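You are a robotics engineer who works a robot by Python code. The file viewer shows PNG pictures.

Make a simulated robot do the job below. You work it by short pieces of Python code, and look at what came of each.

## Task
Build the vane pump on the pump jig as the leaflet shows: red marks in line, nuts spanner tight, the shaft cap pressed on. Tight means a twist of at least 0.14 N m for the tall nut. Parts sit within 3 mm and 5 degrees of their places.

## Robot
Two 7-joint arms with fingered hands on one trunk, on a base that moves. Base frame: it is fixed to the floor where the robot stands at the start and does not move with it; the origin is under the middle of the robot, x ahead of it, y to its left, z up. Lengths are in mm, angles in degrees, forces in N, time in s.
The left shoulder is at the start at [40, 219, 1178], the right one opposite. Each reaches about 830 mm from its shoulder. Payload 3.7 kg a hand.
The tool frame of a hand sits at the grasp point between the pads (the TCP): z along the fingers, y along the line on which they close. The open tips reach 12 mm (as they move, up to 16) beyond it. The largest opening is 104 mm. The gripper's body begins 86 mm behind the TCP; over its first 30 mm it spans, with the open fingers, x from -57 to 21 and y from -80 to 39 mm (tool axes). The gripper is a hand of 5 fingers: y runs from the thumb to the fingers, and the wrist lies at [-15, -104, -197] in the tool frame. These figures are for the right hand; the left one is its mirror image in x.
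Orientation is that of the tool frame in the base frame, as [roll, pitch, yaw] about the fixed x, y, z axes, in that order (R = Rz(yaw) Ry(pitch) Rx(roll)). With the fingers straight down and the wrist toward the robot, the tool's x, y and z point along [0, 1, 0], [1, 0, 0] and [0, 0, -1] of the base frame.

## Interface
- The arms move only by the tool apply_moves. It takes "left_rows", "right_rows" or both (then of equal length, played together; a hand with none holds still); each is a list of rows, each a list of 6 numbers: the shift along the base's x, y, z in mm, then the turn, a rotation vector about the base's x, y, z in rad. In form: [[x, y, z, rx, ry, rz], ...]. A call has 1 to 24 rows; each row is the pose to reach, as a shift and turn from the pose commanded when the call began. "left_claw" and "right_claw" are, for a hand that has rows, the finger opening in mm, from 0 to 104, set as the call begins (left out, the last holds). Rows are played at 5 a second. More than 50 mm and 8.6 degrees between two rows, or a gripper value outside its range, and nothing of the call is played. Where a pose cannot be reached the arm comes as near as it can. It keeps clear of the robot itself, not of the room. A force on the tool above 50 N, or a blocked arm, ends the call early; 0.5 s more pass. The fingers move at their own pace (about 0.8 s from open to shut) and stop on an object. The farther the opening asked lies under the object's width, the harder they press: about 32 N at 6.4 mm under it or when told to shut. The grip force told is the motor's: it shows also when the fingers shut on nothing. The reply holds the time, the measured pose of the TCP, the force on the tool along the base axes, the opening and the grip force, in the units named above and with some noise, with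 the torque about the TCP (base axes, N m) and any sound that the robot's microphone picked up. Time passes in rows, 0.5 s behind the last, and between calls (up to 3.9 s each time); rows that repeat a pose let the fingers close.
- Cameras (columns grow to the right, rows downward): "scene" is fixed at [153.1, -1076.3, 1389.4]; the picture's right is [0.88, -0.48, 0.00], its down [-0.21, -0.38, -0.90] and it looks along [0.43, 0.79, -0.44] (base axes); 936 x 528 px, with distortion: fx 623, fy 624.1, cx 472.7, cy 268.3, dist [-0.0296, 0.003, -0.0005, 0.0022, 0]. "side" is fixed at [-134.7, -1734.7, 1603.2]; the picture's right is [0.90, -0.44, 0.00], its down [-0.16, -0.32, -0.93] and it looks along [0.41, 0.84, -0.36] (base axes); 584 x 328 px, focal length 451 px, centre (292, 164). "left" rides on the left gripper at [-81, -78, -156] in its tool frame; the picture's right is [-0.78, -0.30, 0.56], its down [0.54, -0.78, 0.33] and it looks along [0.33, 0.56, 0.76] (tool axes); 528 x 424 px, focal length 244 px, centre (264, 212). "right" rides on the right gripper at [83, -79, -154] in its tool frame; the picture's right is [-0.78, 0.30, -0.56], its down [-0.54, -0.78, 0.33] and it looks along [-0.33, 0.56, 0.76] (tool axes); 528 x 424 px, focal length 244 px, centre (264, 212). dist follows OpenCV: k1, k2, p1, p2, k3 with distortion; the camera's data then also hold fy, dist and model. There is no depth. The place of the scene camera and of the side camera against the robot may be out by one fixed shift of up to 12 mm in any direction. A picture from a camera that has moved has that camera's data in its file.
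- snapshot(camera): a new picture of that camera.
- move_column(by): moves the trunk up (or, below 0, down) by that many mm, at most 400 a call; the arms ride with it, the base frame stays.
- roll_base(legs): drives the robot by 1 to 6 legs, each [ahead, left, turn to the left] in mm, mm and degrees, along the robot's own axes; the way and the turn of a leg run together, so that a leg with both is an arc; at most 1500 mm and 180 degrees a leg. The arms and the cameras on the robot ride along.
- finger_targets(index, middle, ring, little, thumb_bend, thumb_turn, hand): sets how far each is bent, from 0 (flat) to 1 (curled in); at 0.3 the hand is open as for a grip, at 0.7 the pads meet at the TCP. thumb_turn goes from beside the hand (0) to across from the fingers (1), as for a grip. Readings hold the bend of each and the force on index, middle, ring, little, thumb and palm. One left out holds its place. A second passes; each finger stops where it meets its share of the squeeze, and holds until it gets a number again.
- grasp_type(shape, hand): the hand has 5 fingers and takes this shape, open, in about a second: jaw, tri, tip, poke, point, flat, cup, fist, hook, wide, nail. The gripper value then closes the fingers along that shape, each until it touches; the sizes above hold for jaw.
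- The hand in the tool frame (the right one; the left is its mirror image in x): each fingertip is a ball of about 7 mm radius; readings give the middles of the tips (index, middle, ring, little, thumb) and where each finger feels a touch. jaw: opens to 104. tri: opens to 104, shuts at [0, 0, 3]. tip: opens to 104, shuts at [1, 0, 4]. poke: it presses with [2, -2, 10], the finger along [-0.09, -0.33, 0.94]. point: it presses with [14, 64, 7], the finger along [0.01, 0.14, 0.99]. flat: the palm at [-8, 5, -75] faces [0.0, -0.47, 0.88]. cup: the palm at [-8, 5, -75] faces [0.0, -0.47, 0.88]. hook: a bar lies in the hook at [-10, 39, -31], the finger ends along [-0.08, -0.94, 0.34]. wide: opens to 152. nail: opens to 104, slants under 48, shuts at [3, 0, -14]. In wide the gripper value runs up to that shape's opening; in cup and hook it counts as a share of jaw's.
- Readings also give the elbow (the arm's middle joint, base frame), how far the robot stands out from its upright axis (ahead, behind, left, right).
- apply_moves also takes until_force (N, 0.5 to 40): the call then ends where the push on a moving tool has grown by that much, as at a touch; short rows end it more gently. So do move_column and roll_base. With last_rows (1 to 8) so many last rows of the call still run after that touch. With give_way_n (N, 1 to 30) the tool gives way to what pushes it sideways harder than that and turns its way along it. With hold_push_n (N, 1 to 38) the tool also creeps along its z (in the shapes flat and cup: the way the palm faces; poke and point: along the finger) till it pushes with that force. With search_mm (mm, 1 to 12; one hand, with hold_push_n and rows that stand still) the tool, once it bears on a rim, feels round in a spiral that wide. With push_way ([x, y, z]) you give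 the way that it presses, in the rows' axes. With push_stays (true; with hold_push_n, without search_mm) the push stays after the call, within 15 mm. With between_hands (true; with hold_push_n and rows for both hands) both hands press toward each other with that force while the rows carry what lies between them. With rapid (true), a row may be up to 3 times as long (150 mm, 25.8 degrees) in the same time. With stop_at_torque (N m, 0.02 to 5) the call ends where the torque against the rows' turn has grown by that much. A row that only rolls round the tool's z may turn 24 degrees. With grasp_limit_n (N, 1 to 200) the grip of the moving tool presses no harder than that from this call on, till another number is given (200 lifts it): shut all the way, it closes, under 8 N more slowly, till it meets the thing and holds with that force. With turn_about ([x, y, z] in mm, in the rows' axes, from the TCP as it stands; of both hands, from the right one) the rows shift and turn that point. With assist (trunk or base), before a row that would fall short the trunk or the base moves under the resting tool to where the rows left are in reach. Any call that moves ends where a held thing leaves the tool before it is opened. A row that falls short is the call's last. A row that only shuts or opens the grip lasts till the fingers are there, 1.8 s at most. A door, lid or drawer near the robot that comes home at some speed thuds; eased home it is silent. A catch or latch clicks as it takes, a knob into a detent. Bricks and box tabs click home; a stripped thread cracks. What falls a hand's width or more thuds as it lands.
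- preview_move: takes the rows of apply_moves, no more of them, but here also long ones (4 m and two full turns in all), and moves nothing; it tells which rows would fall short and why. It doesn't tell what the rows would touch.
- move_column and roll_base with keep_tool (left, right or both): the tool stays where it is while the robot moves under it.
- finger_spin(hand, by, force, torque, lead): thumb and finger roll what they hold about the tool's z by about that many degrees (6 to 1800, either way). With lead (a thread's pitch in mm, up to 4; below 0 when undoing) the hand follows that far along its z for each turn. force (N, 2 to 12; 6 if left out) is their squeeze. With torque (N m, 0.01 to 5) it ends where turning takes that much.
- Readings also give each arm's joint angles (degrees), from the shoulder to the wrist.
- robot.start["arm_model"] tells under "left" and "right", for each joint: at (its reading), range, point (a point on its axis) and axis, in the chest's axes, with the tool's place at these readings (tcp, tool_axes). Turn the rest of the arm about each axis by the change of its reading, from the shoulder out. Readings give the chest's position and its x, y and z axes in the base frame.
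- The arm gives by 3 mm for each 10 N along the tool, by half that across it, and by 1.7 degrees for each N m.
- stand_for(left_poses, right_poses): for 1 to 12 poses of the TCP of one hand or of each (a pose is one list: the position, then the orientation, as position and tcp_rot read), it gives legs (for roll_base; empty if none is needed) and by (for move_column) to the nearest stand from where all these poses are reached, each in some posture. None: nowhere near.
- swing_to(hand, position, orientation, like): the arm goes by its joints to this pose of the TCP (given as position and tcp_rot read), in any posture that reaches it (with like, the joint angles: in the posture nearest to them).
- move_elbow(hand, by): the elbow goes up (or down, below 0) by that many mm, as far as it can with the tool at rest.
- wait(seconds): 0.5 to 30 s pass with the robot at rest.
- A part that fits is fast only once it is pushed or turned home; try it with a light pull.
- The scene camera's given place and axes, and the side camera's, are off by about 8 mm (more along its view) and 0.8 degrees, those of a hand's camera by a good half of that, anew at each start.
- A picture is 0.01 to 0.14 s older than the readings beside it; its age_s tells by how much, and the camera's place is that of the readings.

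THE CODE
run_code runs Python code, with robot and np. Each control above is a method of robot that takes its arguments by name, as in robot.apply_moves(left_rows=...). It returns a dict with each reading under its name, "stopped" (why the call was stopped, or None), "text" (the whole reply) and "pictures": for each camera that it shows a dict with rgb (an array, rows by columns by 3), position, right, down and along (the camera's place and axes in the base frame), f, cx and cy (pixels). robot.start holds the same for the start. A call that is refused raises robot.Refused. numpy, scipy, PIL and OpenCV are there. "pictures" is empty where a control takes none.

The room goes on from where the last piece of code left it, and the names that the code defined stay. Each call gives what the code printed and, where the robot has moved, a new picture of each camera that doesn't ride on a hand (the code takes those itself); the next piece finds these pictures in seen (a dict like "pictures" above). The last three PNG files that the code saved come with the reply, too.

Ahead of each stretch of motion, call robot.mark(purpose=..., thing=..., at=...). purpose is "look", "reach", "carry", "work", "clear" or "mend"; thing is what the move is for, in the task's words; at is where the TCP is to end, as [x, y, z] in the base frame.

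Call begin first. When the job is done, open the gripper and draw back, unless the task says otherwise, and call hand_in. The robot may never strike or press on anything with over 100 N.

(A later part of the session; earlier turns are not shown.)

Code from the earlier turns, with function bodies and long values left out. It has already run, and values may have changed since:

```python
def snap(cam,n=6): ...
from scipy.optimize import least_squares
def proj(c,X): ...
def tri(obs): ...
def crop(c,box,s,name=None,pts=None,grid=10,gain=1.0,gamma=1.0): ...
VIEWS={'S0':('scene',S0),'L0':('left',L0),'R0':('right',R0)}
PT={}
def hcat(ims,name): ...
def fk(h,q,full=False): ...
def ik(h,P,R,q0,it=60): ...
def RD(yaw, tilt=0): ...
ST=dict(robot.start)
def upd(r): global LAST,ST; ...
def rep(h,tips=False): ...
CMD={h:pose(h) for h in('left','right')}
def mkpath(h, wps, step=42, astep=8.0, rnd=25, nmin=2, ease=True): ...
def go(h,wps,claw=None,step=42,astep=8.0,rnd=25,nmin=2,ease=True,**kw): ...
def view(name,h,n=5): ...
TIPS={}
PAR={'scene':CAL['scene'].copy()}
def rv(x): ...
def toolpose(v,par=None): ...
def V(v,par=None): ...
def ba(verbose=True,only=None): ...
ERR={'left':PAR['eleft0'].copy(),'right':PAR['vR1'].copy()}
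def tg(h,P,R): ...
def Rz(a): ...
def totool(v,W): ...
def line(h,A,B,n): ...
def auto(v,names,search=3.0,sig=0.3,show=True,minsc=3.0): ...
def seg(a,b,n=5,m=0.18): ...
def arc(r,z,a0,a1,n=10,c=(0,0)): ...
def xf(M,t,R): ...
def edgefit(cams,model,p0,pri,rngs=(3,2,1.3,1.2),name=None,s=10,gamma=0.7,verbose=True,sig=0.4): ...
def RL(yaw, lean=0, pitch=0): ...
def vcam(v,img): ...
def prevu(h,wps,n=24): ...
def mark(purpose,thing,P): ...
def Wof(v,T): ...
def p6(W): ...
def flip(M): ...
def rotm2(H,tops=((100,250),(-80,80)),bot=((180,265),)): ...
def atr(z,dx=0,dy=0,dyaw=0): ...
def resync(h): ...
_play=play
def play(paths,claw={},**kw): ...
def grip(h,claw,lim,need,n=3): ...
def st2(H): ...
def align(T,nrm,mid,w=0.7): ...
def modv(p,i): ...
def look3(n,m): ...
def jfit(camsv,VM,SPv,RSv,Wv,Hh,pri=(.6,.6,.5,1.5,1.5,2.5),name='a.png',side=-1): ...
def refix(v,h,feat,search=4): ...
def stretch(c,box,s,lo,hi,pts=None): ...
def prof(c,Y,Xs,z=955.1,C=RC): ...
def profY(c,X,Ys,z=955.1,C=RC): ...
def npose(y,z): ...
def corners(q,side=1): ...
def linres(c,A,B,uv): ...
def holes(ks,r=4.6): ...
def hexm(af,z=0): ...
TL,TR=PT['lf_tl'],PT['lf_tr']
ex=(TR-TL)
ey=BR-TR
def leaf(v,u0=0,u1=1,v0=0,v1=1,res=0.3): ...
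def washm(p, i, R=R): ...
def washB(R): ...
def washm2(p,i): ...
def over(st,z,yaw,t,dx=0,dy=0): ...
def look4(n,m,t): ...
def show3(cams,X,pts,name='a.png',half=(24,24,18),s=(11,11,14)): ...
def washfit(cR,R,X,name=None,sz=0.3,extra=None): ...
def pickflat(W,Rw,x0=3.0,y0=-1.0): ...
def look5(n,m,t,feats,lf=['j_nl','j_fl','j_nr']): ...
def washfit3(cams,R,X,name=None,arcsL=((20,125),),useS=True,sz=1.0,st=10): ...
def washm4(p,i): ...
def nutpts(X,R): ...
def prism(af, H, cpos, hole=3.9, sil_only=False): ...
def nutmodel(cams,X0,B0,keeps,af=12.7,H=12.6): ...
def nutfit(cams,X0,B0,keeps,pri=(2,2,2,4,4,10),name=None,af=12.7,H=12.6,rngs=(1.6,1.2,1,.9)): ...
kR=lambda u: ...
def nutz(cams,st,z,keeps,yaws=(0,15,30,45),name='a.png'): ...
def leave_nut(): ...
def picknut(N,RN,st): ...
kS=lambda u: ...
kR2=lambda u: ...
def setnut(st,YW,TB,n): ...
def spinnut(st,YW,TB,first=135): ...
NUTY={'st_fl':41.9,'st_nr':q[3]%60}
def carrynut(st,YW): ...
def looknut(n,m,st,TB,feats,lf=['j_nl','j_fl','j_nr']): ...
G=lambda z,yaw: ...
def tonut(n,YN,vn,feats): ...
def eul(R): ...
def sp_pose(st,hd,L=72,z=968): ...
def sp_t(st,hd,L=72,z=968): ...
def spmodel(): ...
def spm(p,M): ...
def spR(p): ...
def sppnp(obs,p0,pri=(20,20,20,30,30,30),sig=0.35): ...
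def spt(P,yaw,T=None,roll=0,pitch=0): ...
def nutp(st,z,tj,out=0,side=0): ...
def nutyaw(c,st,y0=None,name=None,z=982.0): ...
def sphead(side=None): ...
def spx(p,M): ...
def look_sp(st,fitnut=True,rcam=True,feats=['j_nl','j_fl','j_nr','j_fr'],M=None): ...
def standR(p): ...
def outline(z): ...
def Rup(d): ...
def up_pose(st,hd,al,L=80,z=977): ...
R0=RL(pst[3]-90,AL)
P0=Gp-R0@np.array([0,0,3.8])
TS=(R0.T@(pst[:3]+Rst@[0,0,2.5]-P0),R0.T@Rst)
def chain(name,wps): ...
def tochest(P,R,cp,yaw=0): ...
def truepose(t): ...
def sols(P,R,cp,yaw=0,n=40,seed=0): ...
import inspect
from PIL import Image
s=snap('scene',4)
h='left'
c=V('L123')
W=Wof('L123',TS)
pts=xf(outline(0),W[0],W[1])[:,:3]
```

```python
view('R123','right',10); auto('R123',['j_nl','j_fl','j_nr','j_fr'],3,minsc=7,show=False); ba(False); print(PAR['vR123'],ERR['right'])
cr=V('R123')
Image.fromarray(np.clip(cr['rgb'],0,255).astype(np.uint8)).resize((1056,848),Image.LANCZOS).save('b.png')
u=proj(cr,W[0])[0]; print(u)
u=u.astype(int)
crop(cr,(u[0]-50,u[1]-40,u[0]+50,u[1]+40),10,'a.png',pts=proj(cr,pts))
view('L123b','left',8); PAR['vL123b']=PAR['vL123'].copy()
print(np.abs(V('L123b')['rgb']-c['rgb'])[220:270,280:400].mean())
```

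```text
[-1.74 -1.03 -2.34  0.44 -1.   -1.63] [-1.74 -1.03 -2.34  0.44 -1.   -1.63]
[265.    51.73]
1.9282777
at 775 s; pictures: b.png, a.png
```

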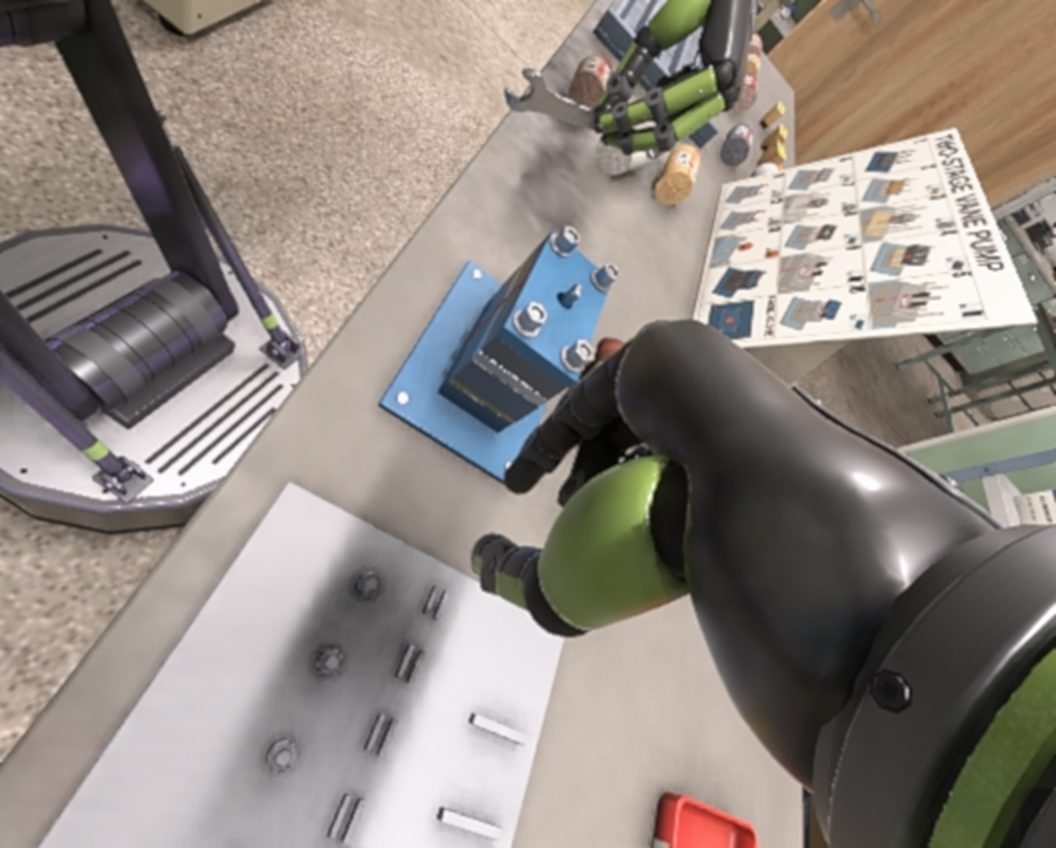

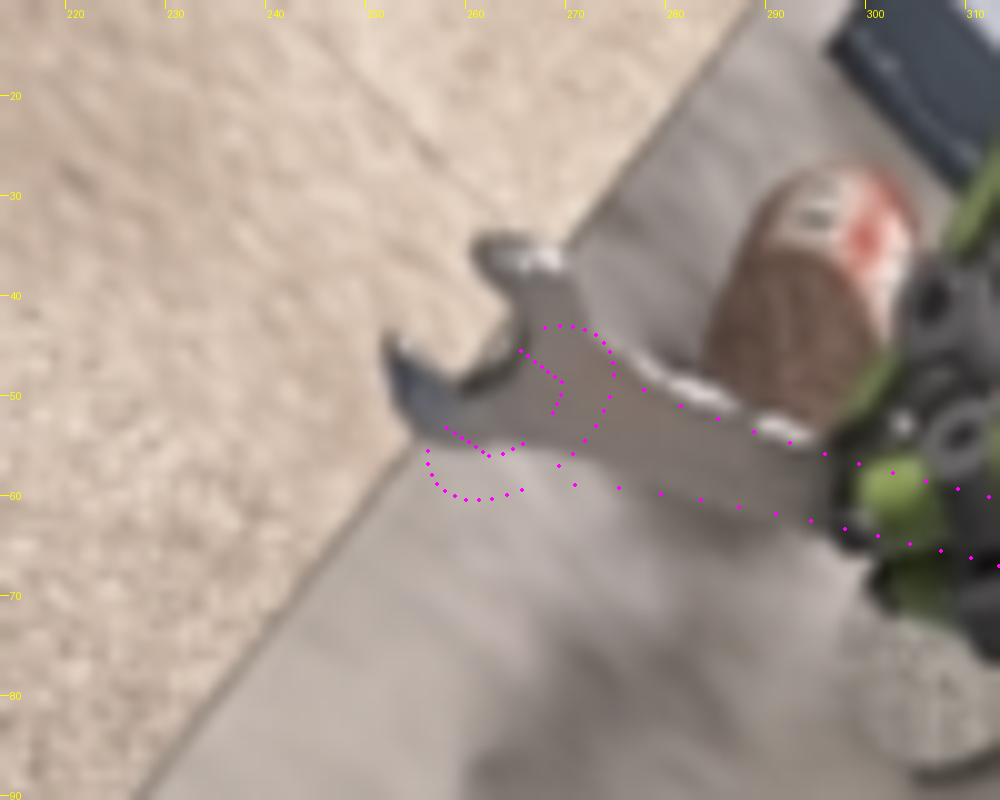

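```python
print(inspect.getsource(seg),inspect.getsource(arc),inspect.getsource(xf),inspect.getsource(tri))
# closed CCW outline pieces with outward normal = tangent rotated -90
def pieces(smax=62):
    A=[]
    A.append((arc(14.2,0,22,135,13,(1.5,0)),0,-5))          # ccw, +y side toward tip
    A.append((seg((-9,6.8,0),(3.7,6.8,0),7,.08),0,-5))
    A.append((seg((3.7,6.8,0),(6.8,1.5,0),3,.25),0,-5))
    A.append((seg((6.8,-1.5,0),(3.7,-6.8,0),3,.25),0,-5))
    A.append((seg((3.7,-6.8,0),(-9,-6.8,0),7,.08),0,-5))
    A.append((arc(14.2,0,-135,-58,9,(1.5,0)),0,-5))
    for sg in (-1,1):
        s=np.linspace(20,smax,12); s=s if sg<0 else s[::-1]
        w=np.interp(s,[12,25,45,70,110,140],[9.0,7.4,6.2,5.6,5.6,6.6])*sg
        p=np.stack([s,w,0*s],1); t=np.gradient(p,axis=0); t/=np.linalg.norm(t,axis=1)[:,None]
        A.append((xf(np.hstack([p,t]),np.array([1.5,0,0]),Rz(-15)),-.5,-4.5))
    return A
def silh(cam,W,smax=62,both=False):
    C=W[1].T@(np.array(cam['position'])-W[0]); out=[]
    for M,z1,z0 in pieces(smax):
        M=M.copy(); n=np.stack([M[:,4],-M[:,3]],1); fr=((C[:2]-M[:,:2])*n).sum(1)>0
        zn,zf=(z1,z0) if C[2]>-2.5 else (z0,z1)
        M[:,2]=np.where(fr,zf,zn); out.append(M)
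        if both:
            M2=M[fr].copy(); M2[:,2]=zn; out.append(M2)
    return np.vstack(out)
def Wp(W,p): return (W[0]+np.array(p[:3]),W[1]@Rz(-15)@rv(p[3:6])@Rz(15))
cl=V('L123'); cr=V('R123')
W=Wof('L123',TS)
# landmarks
LM=[(cl,(-9.5,-6.8,0),None),]
for pt in [(-9.5,6.8,0),(-9.5,-6.8,0),(6.8,0,0),(-9.5,6.8,-5),(-9.5,-6.8,-5),(6.8,0,-5)]:
    X=W[0]+W[1]@np.array(pt); print(pt,proj(cl,X),proj(cr,X))
```

```text
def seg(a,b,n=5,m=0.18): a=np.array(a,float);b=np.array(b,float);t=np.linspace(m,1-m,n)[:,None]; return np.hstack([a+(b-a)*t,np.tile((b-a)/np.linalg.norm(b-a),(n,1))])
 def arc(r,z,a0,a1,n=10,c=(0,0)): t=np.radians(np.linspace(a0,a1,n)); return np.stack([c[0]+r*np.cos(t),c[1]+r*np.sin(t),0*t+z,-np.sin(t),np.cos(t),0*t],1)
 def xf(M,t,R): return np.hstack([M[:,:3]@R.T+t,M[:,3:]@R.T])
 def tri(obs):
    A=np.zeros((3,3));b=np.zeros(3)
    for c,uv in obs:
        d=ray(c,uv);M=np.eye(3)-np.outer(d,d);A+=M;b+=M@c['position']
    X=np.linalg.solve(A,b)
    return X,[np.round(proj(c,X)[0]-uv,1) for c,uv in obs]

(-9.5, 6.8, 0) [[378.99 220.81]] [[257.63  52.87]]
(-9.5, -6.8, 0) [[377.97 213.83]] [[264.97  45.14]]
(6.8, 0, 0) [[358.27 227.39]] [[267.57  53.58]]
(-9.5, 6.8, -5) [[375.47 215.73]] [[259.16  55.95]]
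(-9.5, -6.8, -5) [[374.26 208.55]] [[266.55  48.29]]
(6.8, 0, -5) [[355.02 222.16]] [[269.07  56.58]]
at 775 s; pictures: none, as the robot has not moved
```

```python
obs=[(cl,(-9.5,6.8,0),(390,241.5)),(cl,(-9.5,-6.8,0),(389,233.5)),(cl,(6.8,0,0),(368,246)),(cr,(-9.5,6.8,-2.5),(252.3,44.5)),(cr,(-9.5,-6.8,-2.5),(261,36)),(cr,(6.8,0,-5),(265,48))]
def f(p):
    Wq=Wp(W,p); r=[proj(c,Wq[0]+Wq[1]@np.array(pt))[0]-uv for c,pt,uv in obs]
    # shank passes through the pinch
    Pt,Rt=toolpose('L123'); g=Wq[1].T@(Pt+Rt@np.array([-1.5,-1.7,2.5])-Wq[0]); g=Rz(15)@(g-[1.5,0,0])
    return np.concatenate(r+[[g[1]/2,(g[2]+2.5)/0.5,p[3]/8]])
p=least_squares(f,np.zeros(6)).x; print(p,f(p))
W1=Wp(W,p)
cams=[cl,cr]
Ms=[silh(cl,W1,66),silh(cr,W1,50)]
q=edgefit(cams,lambda p,i:xf(Ms[i],*Wp(W1,p)),np.zeros(6),[3,3,3,8,3,3],rngs=(2.5,1.8,1.3,1.1),name='a.png',gamma=1.0)
W2=Wp(W1,q); T2=totool('L123',W2); print(T2)
Pt,Rt=toolpose('L123')
for t in TIPS['L123'][[0,1,4]]:
    g=W2[1].T@(Pt+Rt@t-W2[0]); print(Rz(15)@(g-[1.5,0,0]))
```

```text
[-13.38   9.11  -0.45   3.45   9.95  -1.62] [ 0.38  0.36  0.59  0.43 -1.08 -1.09  0.86 -0.63 -0.48  0.74 -0.48 -0.08 -0.24 -0.15  0.43]
edgefit [ 0.34  0.82 -0.93 -3.47  0.99  1.56] 
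   sd [0.1  0.15 0.11 0.37 0.17 0.28] rms px 0.29
(array([-74.  , -18.73,  37.17]), array([[ 0.97,  0.15,  0.17],
       [ 0.18, -0.05, -0.98],
       [-0.14,  0.99, -0.08]]))
[72.17 -6.4  -8.61]
[88.65  0.02 -7.49]
[80.63 -4.6   5.03]
at 775 s; pictures: a.png
```

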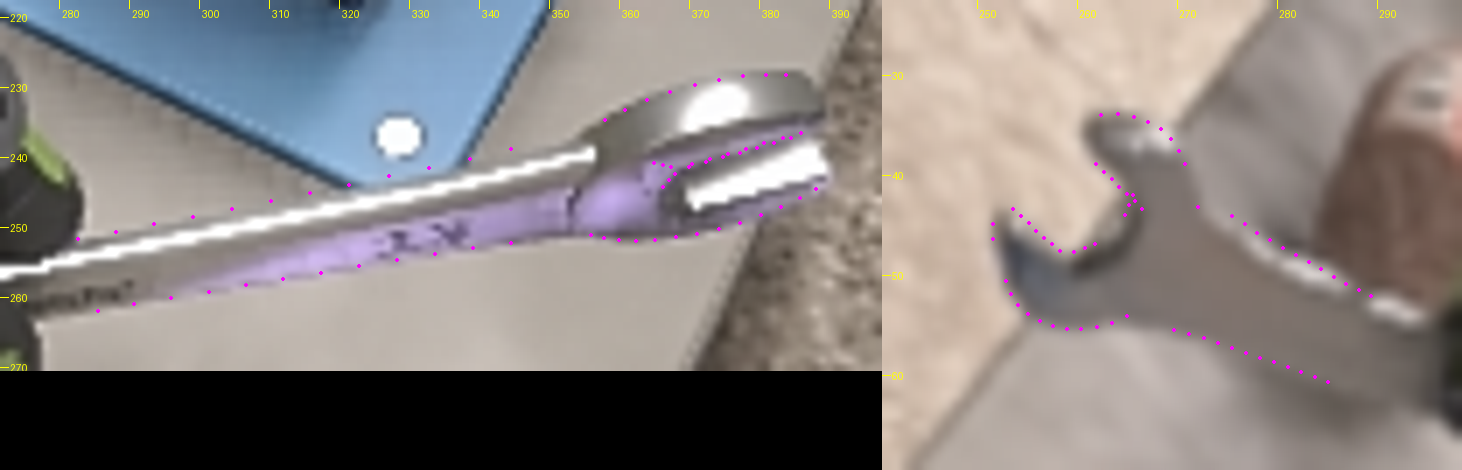

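```python
TS=T2; ERR['left']=PAR['vL123'].copy()
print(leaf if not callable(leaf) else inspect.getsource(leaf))
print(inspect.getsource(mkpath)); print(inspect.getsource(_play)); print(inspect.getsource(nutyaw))
st='st_fl'; tj=NUTY[st]+90; print(tj)
A=spt(nutp(st,990,tj,26),tj); 
B=spt(nutp(st,979,tj,0),tj); C=spt(nutp(st,979,tj-28,0),tj-28)
print(A[0],A[1])
mid=line('left',CMD['left'],A,2)[0]; mid=(mid[0]+[0,12,22],mid[1])
path=mkpath('left',[mid,A],30,7.5,25,2,True)
for P,R in path:
    print(np.round(P),np.round(P+R@TS[0]),np.round(P+R@[15,-104,-197]),np.round(P+R@(TS[0]+TS[1]@Rz(-15)@[160,0,0])))
prevu('left',[mid,A,B,C])
for X in (B,C): print(X[0]+X[1]@[15,-104,-197], X[0]+X[1]@[-81,-78,-156], X[0]+X[1]@[58,40,-100])
```

```text
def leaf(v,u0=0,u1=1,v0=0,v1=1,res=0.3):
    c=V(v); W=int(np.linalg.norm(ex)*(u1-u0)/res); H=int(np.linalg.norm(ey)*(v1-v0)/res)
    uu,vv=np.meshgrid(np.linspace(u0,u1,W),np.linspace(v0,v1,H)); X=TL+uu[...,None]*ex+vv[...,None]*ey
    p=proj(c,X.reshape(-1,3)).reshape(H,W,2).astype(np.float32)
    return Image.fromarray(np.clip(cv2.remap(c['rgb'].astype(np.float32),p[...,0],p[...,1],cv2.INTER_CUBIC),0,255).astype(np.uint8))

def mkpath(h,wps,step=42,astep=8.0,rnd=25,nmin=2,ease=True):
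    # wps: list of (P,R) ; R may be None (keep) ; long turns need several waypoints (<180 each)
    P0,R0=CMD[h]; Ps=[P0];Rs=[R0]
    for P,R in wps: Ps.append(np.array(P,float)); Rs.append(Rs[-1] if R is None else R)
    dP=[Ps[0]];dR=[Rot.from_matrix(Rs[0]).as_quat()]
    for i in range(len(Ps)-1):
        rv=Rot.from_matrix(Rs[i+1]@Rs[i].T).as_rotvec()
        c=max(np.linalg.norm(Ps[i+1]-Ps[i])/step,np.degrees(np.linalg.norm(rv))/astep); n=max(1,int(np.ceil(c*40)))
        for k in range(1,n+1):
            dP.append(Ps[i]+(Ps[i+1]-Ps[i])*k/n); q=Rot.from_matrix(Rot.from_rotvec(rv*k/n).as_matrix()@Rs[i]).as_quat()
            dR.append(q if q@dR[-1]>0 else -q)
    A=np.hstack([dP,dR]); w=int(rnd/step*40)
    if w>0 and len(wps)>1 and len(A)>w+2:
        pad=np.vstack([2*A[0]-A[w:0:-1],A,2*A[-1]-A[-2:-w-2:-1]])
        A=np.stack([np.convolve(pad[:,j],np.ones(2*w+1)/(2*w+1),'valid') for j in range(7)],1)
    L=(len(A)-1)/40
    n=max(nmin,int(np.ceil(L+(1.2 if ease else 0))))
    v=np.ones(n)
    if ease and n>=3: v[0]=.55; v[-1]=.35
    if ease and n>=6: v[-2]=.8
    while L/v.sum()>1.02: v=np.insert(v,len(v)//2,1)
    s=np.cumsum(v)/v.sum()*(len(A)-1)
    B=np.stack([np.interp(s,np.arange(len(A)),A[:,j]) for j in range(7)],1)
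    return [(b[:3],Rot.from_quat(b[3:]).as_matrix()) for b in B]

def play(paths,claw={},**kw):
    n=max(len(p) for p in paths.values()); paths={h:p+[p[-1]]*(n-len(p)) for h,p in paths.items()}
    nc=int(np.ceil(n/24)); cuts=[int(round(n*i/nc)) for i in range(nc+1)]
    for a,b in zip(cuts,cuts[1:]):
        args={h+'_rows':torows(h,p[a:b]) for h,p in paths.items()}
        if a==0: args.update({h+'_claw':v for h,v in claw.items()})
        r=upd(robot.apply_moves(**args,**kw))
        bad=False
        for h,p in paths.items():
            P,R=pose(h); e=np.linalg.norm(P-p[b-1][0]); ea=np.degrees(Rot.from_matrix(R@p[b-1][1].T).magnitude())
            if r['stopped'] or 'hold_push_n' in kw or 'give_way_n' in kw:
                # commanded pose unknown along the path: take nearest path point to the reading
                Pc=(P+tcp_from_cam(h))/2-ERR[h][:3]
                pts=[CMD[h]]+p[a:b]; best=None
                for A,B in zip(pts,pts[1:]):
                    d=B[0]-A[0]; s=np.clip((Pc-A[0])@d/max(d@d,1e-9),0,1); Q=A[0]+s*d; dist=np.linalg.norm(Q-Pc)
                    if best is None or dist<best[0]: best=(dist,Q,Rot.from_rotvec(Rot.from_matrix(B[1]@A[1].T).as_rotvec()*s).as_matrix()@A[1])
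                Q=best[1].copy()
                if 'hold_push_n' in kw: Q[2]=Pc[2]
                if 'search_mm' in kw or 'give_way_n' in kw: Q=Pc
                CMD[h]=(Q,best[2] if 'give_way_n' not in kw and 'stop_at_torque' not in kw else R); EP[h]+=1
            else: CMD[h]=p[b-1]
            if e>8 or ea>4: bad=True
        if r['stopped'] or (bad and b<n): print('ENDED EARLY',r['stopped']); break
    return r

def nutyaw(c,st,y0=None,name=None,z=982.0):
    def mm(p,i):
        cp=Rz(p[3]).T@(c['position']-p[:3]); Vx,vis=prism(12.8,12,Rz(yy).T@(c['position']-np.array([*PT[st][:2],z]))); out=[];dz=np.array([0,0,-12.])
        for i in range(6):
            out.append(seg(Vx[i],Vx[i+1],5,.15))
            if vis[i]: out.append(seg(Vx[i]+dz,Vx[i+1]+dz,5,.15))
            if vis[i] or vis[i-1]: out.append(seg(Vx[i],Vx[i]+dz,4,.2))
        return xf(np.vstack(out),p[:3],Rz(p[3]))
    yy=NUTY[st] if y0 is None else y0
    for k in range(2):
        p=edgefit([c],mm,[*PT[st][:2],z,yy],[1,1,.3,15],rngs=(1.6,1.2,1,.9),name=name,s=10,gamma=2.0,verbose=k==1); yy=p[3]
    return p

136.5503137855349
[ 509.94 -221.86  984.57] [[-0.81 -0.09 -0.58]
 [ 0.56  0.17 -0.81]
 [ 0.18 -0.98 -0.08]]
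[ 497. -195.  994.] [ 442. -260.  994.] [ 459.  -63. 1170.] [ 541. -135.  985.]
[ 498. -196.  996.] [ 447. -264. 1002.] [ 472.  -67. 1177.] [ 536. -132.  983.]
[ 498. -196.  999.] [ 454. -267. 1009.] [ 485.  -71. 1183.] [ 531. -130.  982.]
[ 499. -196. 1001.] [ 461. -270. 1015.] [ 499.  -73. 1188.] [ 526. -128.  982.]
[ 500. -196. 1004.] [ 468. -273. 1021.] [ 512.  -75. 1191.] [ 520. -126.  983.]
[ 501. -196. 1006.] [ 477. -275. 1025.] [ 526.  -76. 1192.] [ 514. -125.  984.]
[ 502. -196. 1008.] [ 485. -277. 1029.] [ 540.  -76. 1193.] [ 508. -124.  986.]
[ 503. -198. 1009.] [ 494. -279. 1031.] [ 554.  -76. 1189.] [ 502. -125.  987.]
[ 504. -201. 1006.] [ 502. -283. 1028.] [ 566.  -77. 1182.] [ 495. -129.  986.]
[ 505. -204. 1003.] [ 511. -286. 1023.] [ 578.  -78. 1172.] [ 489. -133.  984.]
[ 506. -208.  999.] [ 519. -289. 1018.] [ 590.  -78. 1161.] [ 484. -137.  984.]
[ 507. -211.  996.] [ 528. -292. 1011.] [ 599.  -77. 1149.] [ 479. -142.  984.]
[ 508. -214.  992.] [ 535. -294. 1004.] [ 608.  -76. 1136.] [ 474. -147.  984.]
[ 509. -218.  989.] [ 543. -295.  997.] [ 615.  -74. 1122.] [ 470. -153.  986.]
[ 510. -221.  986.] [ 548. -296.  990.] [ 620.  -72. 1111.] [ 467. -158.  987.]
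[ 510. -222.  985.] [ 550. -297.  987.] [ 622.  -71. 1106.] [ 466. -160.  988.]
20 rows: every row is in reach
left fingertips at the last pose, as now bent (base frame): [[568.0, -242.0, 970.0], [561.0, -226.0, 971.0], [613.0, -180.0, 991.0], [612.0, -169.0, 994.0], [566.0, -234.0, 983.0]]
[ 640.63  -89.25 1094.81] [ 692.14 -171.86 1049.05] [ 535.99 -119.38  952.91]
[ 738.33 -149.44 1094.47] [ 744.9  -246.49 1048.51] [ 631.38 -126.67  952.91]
at 775 s; pictures: scene, side
```

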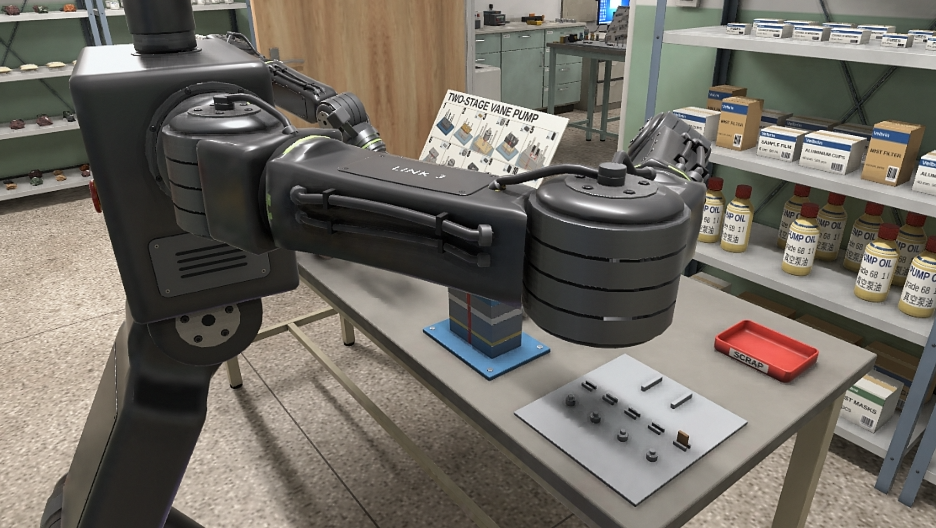

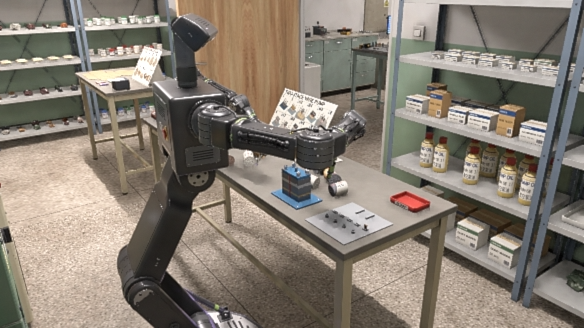

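```python
print(TL,ex,ey); nl=np.cross(ex,ey); nl/=np.linalg.norm(nl); nl*=-np.sign(nl[0])
for X in (A,B,C): 
    w=X[0]+X[1]@[15,-104,-197]; print('wrist to leaflet plane',(w-TL)@nl,'u',(w-TL)@ex/(ex@ex))
mid=line('left',CMD['left'],A,2)[0]; mid=(mid[0]+[0,5,6],mid[1])
mark('carry','spanner',A)
go('left',[mid,A],step=30,astep=7); rep('left',True)
view('L124','left',8); auto('L124',['j_nl','j_fl','j_nr','j_fr'],4,minsc=7,show=False); ba(False); print(PAR['vL124'])
view('R124','right',10); PAR['vR124']=ERR['right'].copy()
cl=V('L124'); cr=V('R124'); W=Wof('L124',TS)
Image.fromarray(np.clip(cl['rgb'],0,255).astype(np.uint8)).resize((1056,848),Image.LANCZOS).save('b.png')
ims=[]
for c,r,s in((cl,45,9),(cr,35,11)):
    u=proj(c,W[0])[0].astype(int); ims.append(crop(c,(u[0]-r,u[1]-r,u[0]+r,u[1]+r),s,pts=proj(c,np.vstack([xf(silh(c,W),*W)[:,:3]]+[PT[k][None] for k in('st_nl','st_fl','st_nr','st_fr')]))))
hcat(ims,'a.png')
```

```text
[ 825.75  299.44 1125.  ] [  48.12 -418.08    0.86] [-142.87  -16.36 -263.86]
wrist to leaflet plane 205.65587993771408 u 0.8198256712071528
wrist to leaflet plane 185.70245016588504 u 0.8671103290256599
wrist to leaflet plane 106.28479273853806 u 1.0357461545894995
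left t 779.2 P [ 509.5 -223.8  988.4] yaw 118.7 z [-0.57 -0.81 -0.09] F [0.3, -0.5, -0.1] T [0.02, -0.01, 0.0] w 0.0 ff [7.6, 12.5, 0.1, 0.0, 18.2, 0.1] q [88.7, 49.9, -111.5, 98.9, 137.6, -70.7, 90.5] stop None
  tips [[-7.6, -0.9, 2.2], [7.8, 6.5, 3.5], [26.3, -4.1, -66.7], [36.3, -5.6, -69.8], [2.8, -1.3, 0.4]] bend [0.72, 0.7, 1.0, 1.0, 0.71, 1.0]
[-1.63 -1.78  4.13 -0.01 -0.03  0.34]
at 779 s; pictures: scene, side, b.png, a.png
```

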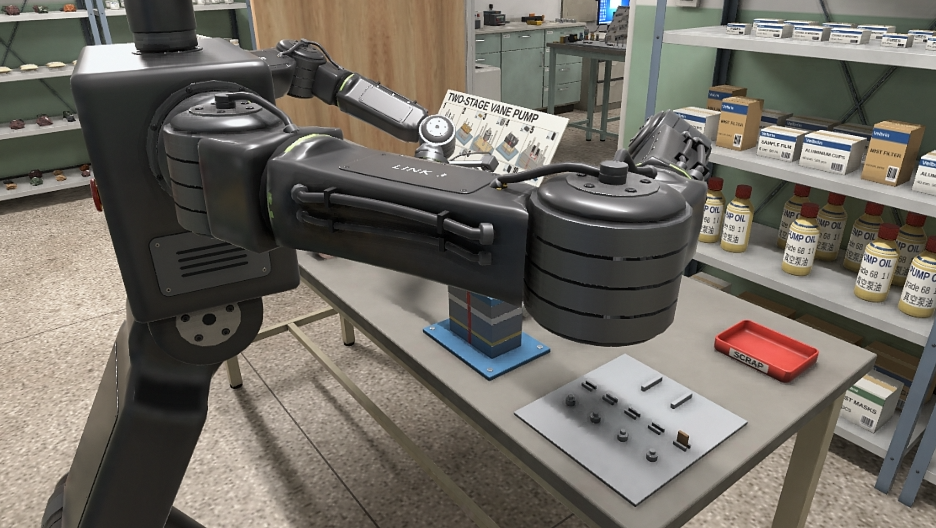

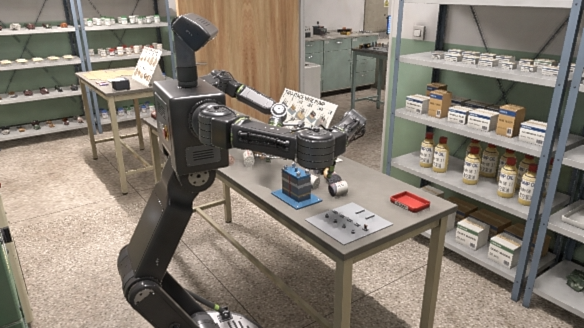

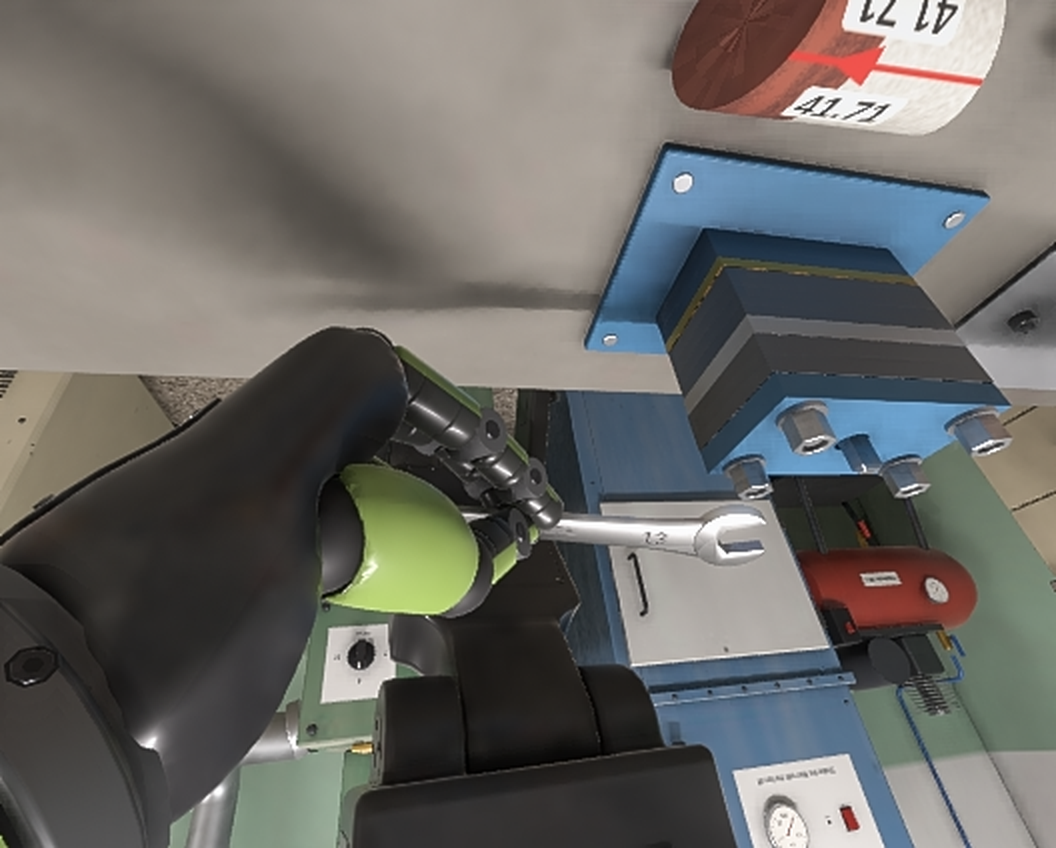

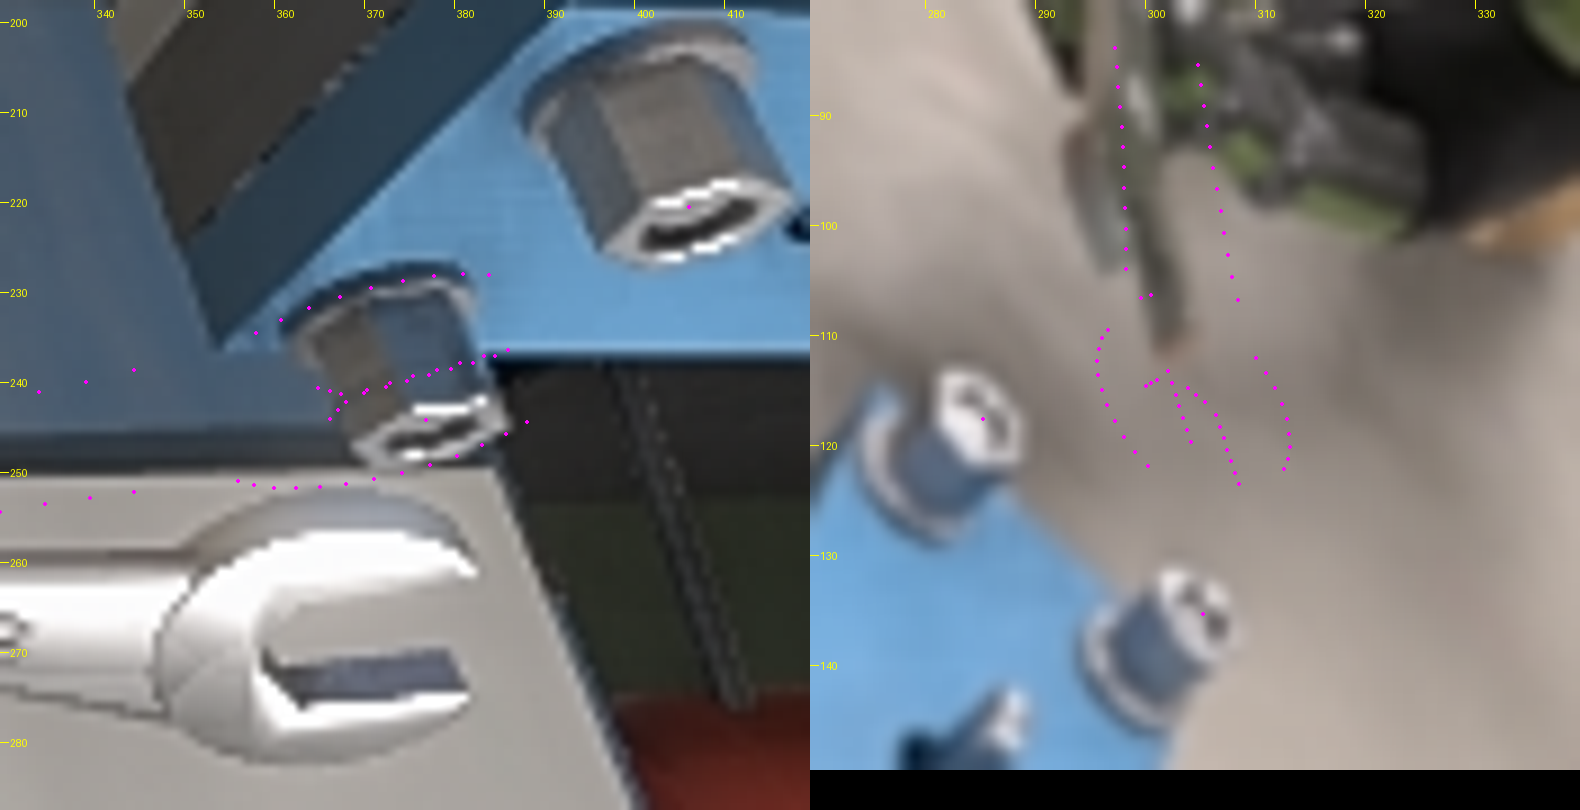

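```python
hcat([crop(cl,(215,225,305,305),10,gamma=0.7),crop(cr,(270,50,330,130),10,gamma=0.8)],'b.png')
obs=[(cl,(-9.5,6.8,0),(381,275)),(cl,(-9.5,-6.8,0),(382,261)),(cl,(6.8,0,0),(358,270)),(cr,(-9.5,-6.8,-2.5),(302,111)),(cr,(-9.5,6.8,-2.5),(296,104))]
best=[]
for sw in (0,1):
  for roll in (-70,-35,0,35,70):
    ob=[(c,(pt[0],pt[1]*(1 if sw==0 else -1),pt[2]),uv) for c,pt,uv in obs]
    def f(p):
        Wq=Wp(W,p); r=[proj(c,Wq[0]+Wq[1]@np.array(pt))[0]-uv for c,pt,uv in ob]
        Pt,Rt=toolpose('L124'); g=Wq[1].T@(Pt+Rt@np.array([0,0,4])-Wq[0]); g=Rz(15)@(g-[1.5,0,0])
        return np.concatenate(r+[[g[1]/4,(g[2]+2.5)/4,(g[0]-80)/4]])
    s=least_squares(f,[0,0,0,roll,0,0]); print(sw,roll,np.round(s.x,1),round(s.cost,1))
```

```text
0 -70 [-20.4  -5.9  11.8  23.9   6.5 -17.2] 3.7
0 -35 [-20.4  -5.9  11.8  23.9   6.5 -17.2] 3.7
0 0 [-20.4  -5.9  11.8  23.9   6.5 -17.2] 3.7
0 35 [-20.4  -5.9  11.8  23.9   6.5 -17.2] 3.7
0 70 [-20.4  -5.9  11.8  23.9   6.5 -17.2] 3.7
1 -70 [ -21.2   -8.4    9.8 -145.9    6.6   -2.3] 40.3
1 -35 [ -21.2   -8.4    9.8 -145.9    6.6   -2.3] 40.3
1 0 [ -21.2   -8.4    9.8 -145.9    6.6   -2.3] 40.3
1 35 [ -21.2   -8.4    9.8 -145.9    6.6   -2.3] 40.3
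1 70 [-21.2  -8.4   9.8 213.6  -9.6   3.4] 40.3
at 779 s; pictures: b.png
```

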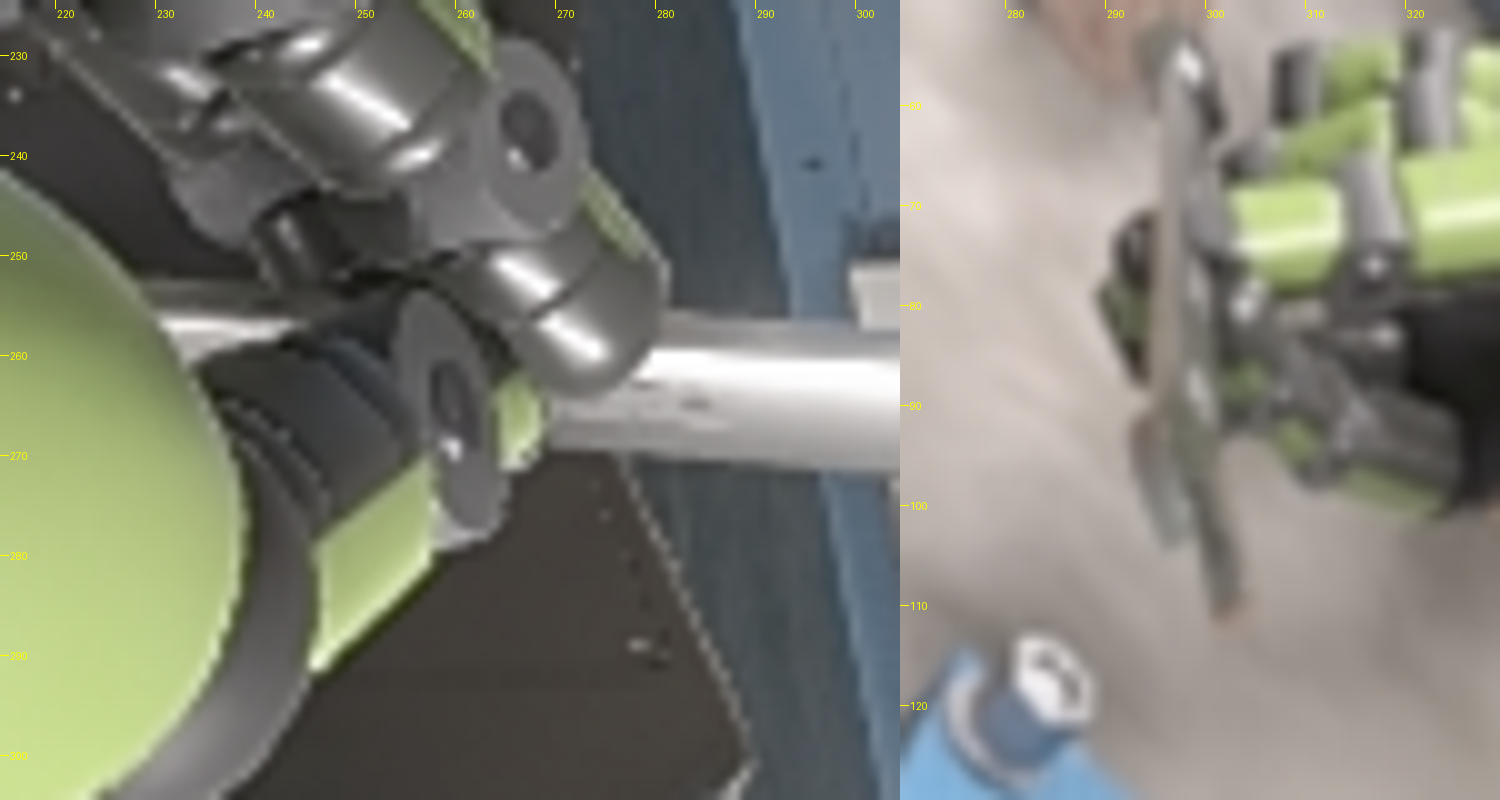

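```python
W1=Wp(W,[-20.4,-5.9,11.8,23.9,6.5,-17.2])
cams=[cl,cr]
Ms=[silh(cl,W1,62),silh(cr,W1,50)]
q=edgefit(cams,lambda p,i:xf(Ms[i],*Wp(W1,p)),np.zeros(6),[3,3,3,8,3,3],rngs=(2.5,1.8,1.3,1.1),name='a.png',gamma=1.0)
W2=Wp(W1,q); T3=totool('L124',W2); print(W2,T3)
Pt,Rt=toolpose('L124')
for t in TIPS['L124'][[0,1,4]]:
    g=W2[1].T@(Pt+Rt@t-W2[0]); print(Rz(15)@(g-[1.5,0,0]))
print({k:v for k,v in ST.items() if k.startswith('left')})
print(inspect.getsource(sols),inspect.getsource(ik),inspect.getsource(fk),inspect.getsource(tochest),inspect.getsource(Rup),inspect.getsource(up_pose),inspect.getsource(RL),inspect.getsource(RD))
print([ (j['range']) for j in robot.start['arm_model']['right']['joints']] if 'joints' in robot.start['arm_model']['right'] else robot.start['arm_model']['right'])
```

```text
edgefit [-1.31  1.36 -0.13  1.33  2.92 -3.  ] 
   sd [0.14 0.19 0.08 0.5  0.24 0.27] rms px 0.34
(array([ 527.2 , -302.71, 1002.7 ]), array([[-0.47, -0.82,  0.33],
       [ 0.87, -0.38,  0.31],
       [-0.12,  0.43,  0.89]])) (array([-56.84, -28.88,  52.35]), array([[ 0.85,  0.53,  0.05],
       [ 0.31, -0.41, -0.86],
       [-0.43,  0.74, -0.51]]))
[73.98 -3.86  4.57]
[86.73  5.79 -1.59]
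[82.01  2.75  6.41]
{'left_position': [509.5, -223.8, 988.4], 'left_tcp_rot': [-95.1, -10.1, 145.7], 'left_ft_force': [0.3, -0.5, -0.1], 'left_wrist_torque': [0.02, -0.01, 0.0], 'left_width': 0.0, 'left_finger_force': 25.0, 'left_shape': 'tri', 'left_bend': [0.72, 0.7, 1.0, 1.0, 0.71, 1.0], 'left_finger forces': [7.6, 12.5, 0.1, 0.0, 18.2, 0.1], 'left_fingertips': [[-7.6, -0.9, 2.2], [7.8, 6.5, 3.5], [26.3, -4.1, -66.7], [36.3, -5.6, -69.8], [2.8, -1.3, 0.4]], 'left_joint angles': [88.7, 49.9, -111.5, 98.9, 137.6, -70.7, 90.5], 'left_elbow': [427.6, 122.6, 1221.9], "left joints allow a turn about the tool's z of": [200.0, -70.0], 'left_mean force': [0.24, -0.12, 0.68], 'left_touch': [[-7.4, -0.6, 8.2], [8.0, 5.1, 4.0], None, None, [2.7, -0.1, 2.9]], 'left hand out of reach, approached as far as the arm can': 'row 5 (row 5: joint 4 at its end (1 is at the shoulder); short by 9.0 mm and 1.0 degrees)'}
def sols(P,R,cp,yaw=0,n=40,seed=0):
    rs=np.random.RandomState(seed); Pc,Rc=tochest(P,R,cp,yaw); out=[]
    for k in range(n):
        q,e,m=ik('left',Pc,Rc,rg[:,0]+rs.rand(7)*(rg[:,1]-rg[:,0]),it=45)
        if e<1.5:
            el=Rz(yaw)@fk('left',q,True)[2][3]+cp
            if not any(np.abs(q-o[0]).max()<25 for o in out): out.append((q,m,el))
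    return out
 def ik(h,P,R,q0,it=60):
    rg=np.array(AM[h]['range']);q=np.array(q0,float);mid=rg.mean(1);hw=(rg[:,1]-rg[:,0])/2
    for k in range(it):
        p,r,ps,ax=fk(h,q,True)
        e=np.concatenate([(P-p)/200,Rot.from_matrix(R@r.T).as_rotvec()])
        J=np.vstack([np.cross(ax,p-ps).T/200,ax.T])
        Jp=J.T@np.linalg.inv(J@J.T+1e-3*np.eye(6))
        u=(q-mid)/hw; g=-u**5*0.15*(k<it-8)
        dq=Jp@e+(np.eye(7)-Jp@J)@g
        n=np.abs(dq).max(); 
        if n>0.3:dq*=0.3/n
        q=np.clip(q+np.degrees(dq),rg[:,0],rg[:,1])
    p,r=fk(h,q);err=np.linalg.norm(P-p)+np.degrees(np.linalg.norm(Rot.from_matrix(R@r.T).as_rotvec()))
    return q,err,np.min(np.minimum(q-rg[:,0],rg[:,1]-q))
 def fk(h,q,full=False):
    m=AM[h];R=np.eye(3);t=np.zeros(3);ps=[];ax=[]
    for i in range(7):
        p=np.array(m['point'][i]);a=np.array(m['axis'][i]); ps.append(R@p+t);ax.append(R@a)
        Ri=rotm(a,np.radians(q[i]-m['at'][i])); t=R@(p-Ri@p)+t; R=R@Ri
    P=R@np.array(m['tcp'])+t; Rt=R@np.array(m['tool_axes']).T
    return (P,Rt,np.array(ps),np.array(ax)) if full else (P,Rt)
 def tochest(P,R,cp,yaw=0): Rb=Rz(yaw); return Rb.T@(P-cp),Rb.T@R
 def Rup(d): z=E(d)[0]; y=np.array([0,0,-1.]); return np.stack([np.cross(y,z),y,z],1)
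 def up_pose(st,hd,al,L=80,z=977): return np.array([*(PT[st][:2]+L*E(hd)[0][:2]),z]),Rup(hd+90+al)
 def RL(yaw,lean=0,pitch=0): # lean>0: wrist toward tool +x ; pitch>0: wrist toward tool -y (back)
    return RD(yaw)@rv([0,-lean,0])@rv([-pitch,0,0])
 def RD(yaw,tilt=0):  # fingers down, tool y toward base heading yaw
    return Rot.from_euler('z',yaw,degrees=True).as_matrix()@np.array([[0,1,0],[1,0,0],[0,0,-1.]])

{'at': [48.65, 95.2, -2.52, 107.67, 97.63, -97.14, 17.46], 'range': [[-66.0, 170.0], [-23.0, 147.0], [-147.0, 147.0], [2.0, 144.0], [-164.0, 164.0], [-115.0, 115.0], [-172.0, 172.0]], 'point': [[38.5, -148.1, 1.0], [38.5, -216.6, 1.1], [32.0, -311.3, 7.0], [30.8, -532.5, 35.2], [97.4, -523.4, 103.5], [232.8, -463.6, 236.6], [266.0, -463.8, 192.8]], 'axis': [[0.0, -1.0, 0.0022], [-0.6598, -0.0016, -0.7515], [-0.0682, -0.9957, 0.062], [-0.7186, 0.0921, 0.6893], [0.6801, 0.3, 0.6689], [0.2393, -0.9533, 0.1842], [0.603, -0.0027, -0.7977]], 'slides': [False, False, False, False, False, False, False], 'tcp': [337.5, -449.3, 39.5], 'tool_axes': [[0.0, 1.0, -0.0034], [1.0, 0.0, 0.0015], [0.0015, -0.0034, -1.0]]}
at 779 s; pictures: a.png
```

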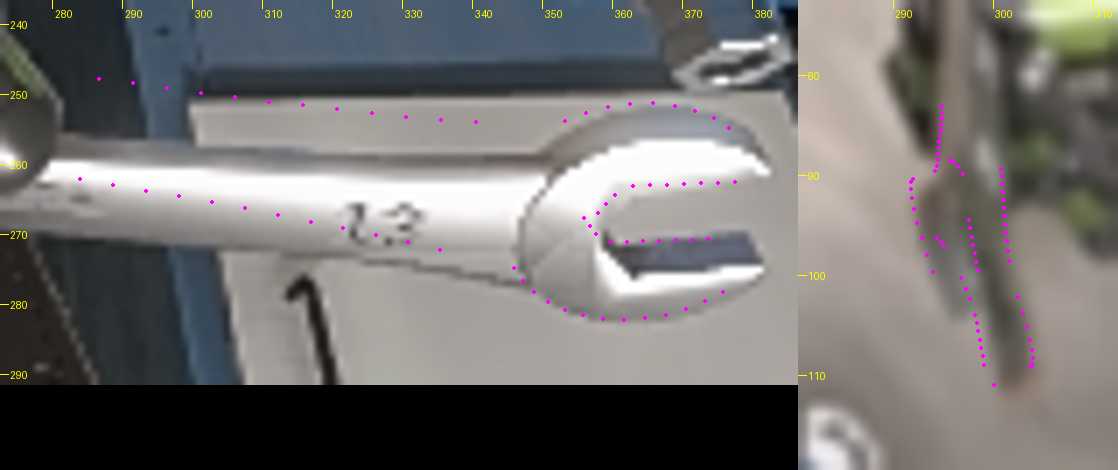

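```python
Pt,Rt=toolpose('L124'); tw=np.array([Pt+Rt@t for t in TIPS['L124']])
print(proj(cr,tw),proj(cl,tw))
def dline(c,Wq,a,b,uv):
    u=proj(c,np.array([Wq[0]+Wq[1]@(Rz(-15)@np.array(x,float)+[1.5,0,0]) for x in(a,b)])); d=u[1]-u[0]; d/=np.linalg.norm(d); r=np.array(uv)-u[0]; return d[0]*r[1]-d[1]*r[0]
res=[]
for sw in (1,-1):
  for roll in (-120,-60,0,60,120,180):
    ob=[(cl,(-9.5,6.8,0),(381,275)),(cl,(-9.5,-6.8,0),(382,261)),(cl,(6.8,0,0),(358,270)),(cr,(-9.5,-6.8*sw,-2.5),(302,111)),(cr,(-9.5,6.8*sw,-2.5),(296,104))]
    def f(p):
        Wq=Wp(W,p); r=[proj(c,Wq[0]+Wq[1]@np.array(pt))[0]-uv for c,pt,uv in ob]
        r.append([dline(cl,Wq,(0,0,-2.5),(80,0,-2.5),(281,262.5))*2,dline(cl,Wq,(0,0,-2.5),(80,0,-2.5),(235,258))*1,dline(cr,Wq,(0,0,-2.5),(80,0,-2.5),(297.5,65))*2])
        return np.concatenate(r)
    s=least_squares(f,[-20,0,10,roll,0,0]); print(sw,roll,np.round(s.x,1),round(s.cost,1)); res.append((s.cost,s.x))
p=min(res,key=lambda r:r[0])[1]
W1=Wp(W,p)
for t in tw[[0,1,4]]:
    g=W1[1].T@(t-W1[0]); print(Rz(15)@(g-[1.5,0,0]))
hcat([crop(cl,(215,230,395,300),6,pts=proj(cl,np.vstack([xf(silh(cl,W1,130),*W1)[:,:3],tw]))),crop(cr,(270,40,330,120),10,pts=proj(cr,np.vstack([xf(silh(cr,W1,130),*W1)[:,:3],tw])))],'a.png')
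```

```text
[[303.05  80.66]
 [296.81  74.05]
 [328.    64.4 ]
 [328.33  58.47]
 [302.33  74.24]] [[270.51 255.04]
 [253.29 256.31]
 [162.49 264.27]
 [146.99 273.61]
 [258.67 261.47]]
1 -120 [-20.8  -6.3  11.9  24.1   6.7 -14.8] 4.9
1 -60 [-20.8  -6.3  11.9  24.1   6.7 -14.8] 4.9
1 0 [-20.8  -6.3  11.9  24.1   6.7 -14.8] 4.9
1 60 [-20.8  -6.3  11.9  24.1   6.7 -14.8] 4.9
1 120 [-20.8  -6.3  11.9  24.1   6.7 -14.8] 4.9
1 180 [-20.8  -6.3  11.9  24.1   6.7 -14.8] 4.9
-1 -120 [ -18.4   -5.    12.1 -254.1    5.8   49.1] 77.8
-1 -60 [-19.9  -5.5  12.2  39.    5.3 -15.5] 75.8
-1 0 [-19.9  -5.5  12.2  39.    5.3 -15.5] 75.8
-1 60 [-19.9  -5.5  12.2  39.    5.3 -15.5] 75.8
-1 120 [-18.4  -5.   12.1  99.3  -2.3 -19.2] 77.8
-1 180 [-18.4  -5.   12.1  99.3  -2.3 -19.2] 77.8
[ 75.38 -10.62   1.52]
[88.74 -2.02 -4.9 ]
[84.06 -4.83  3.2 ]
at 779 s; pictures: a.png
```

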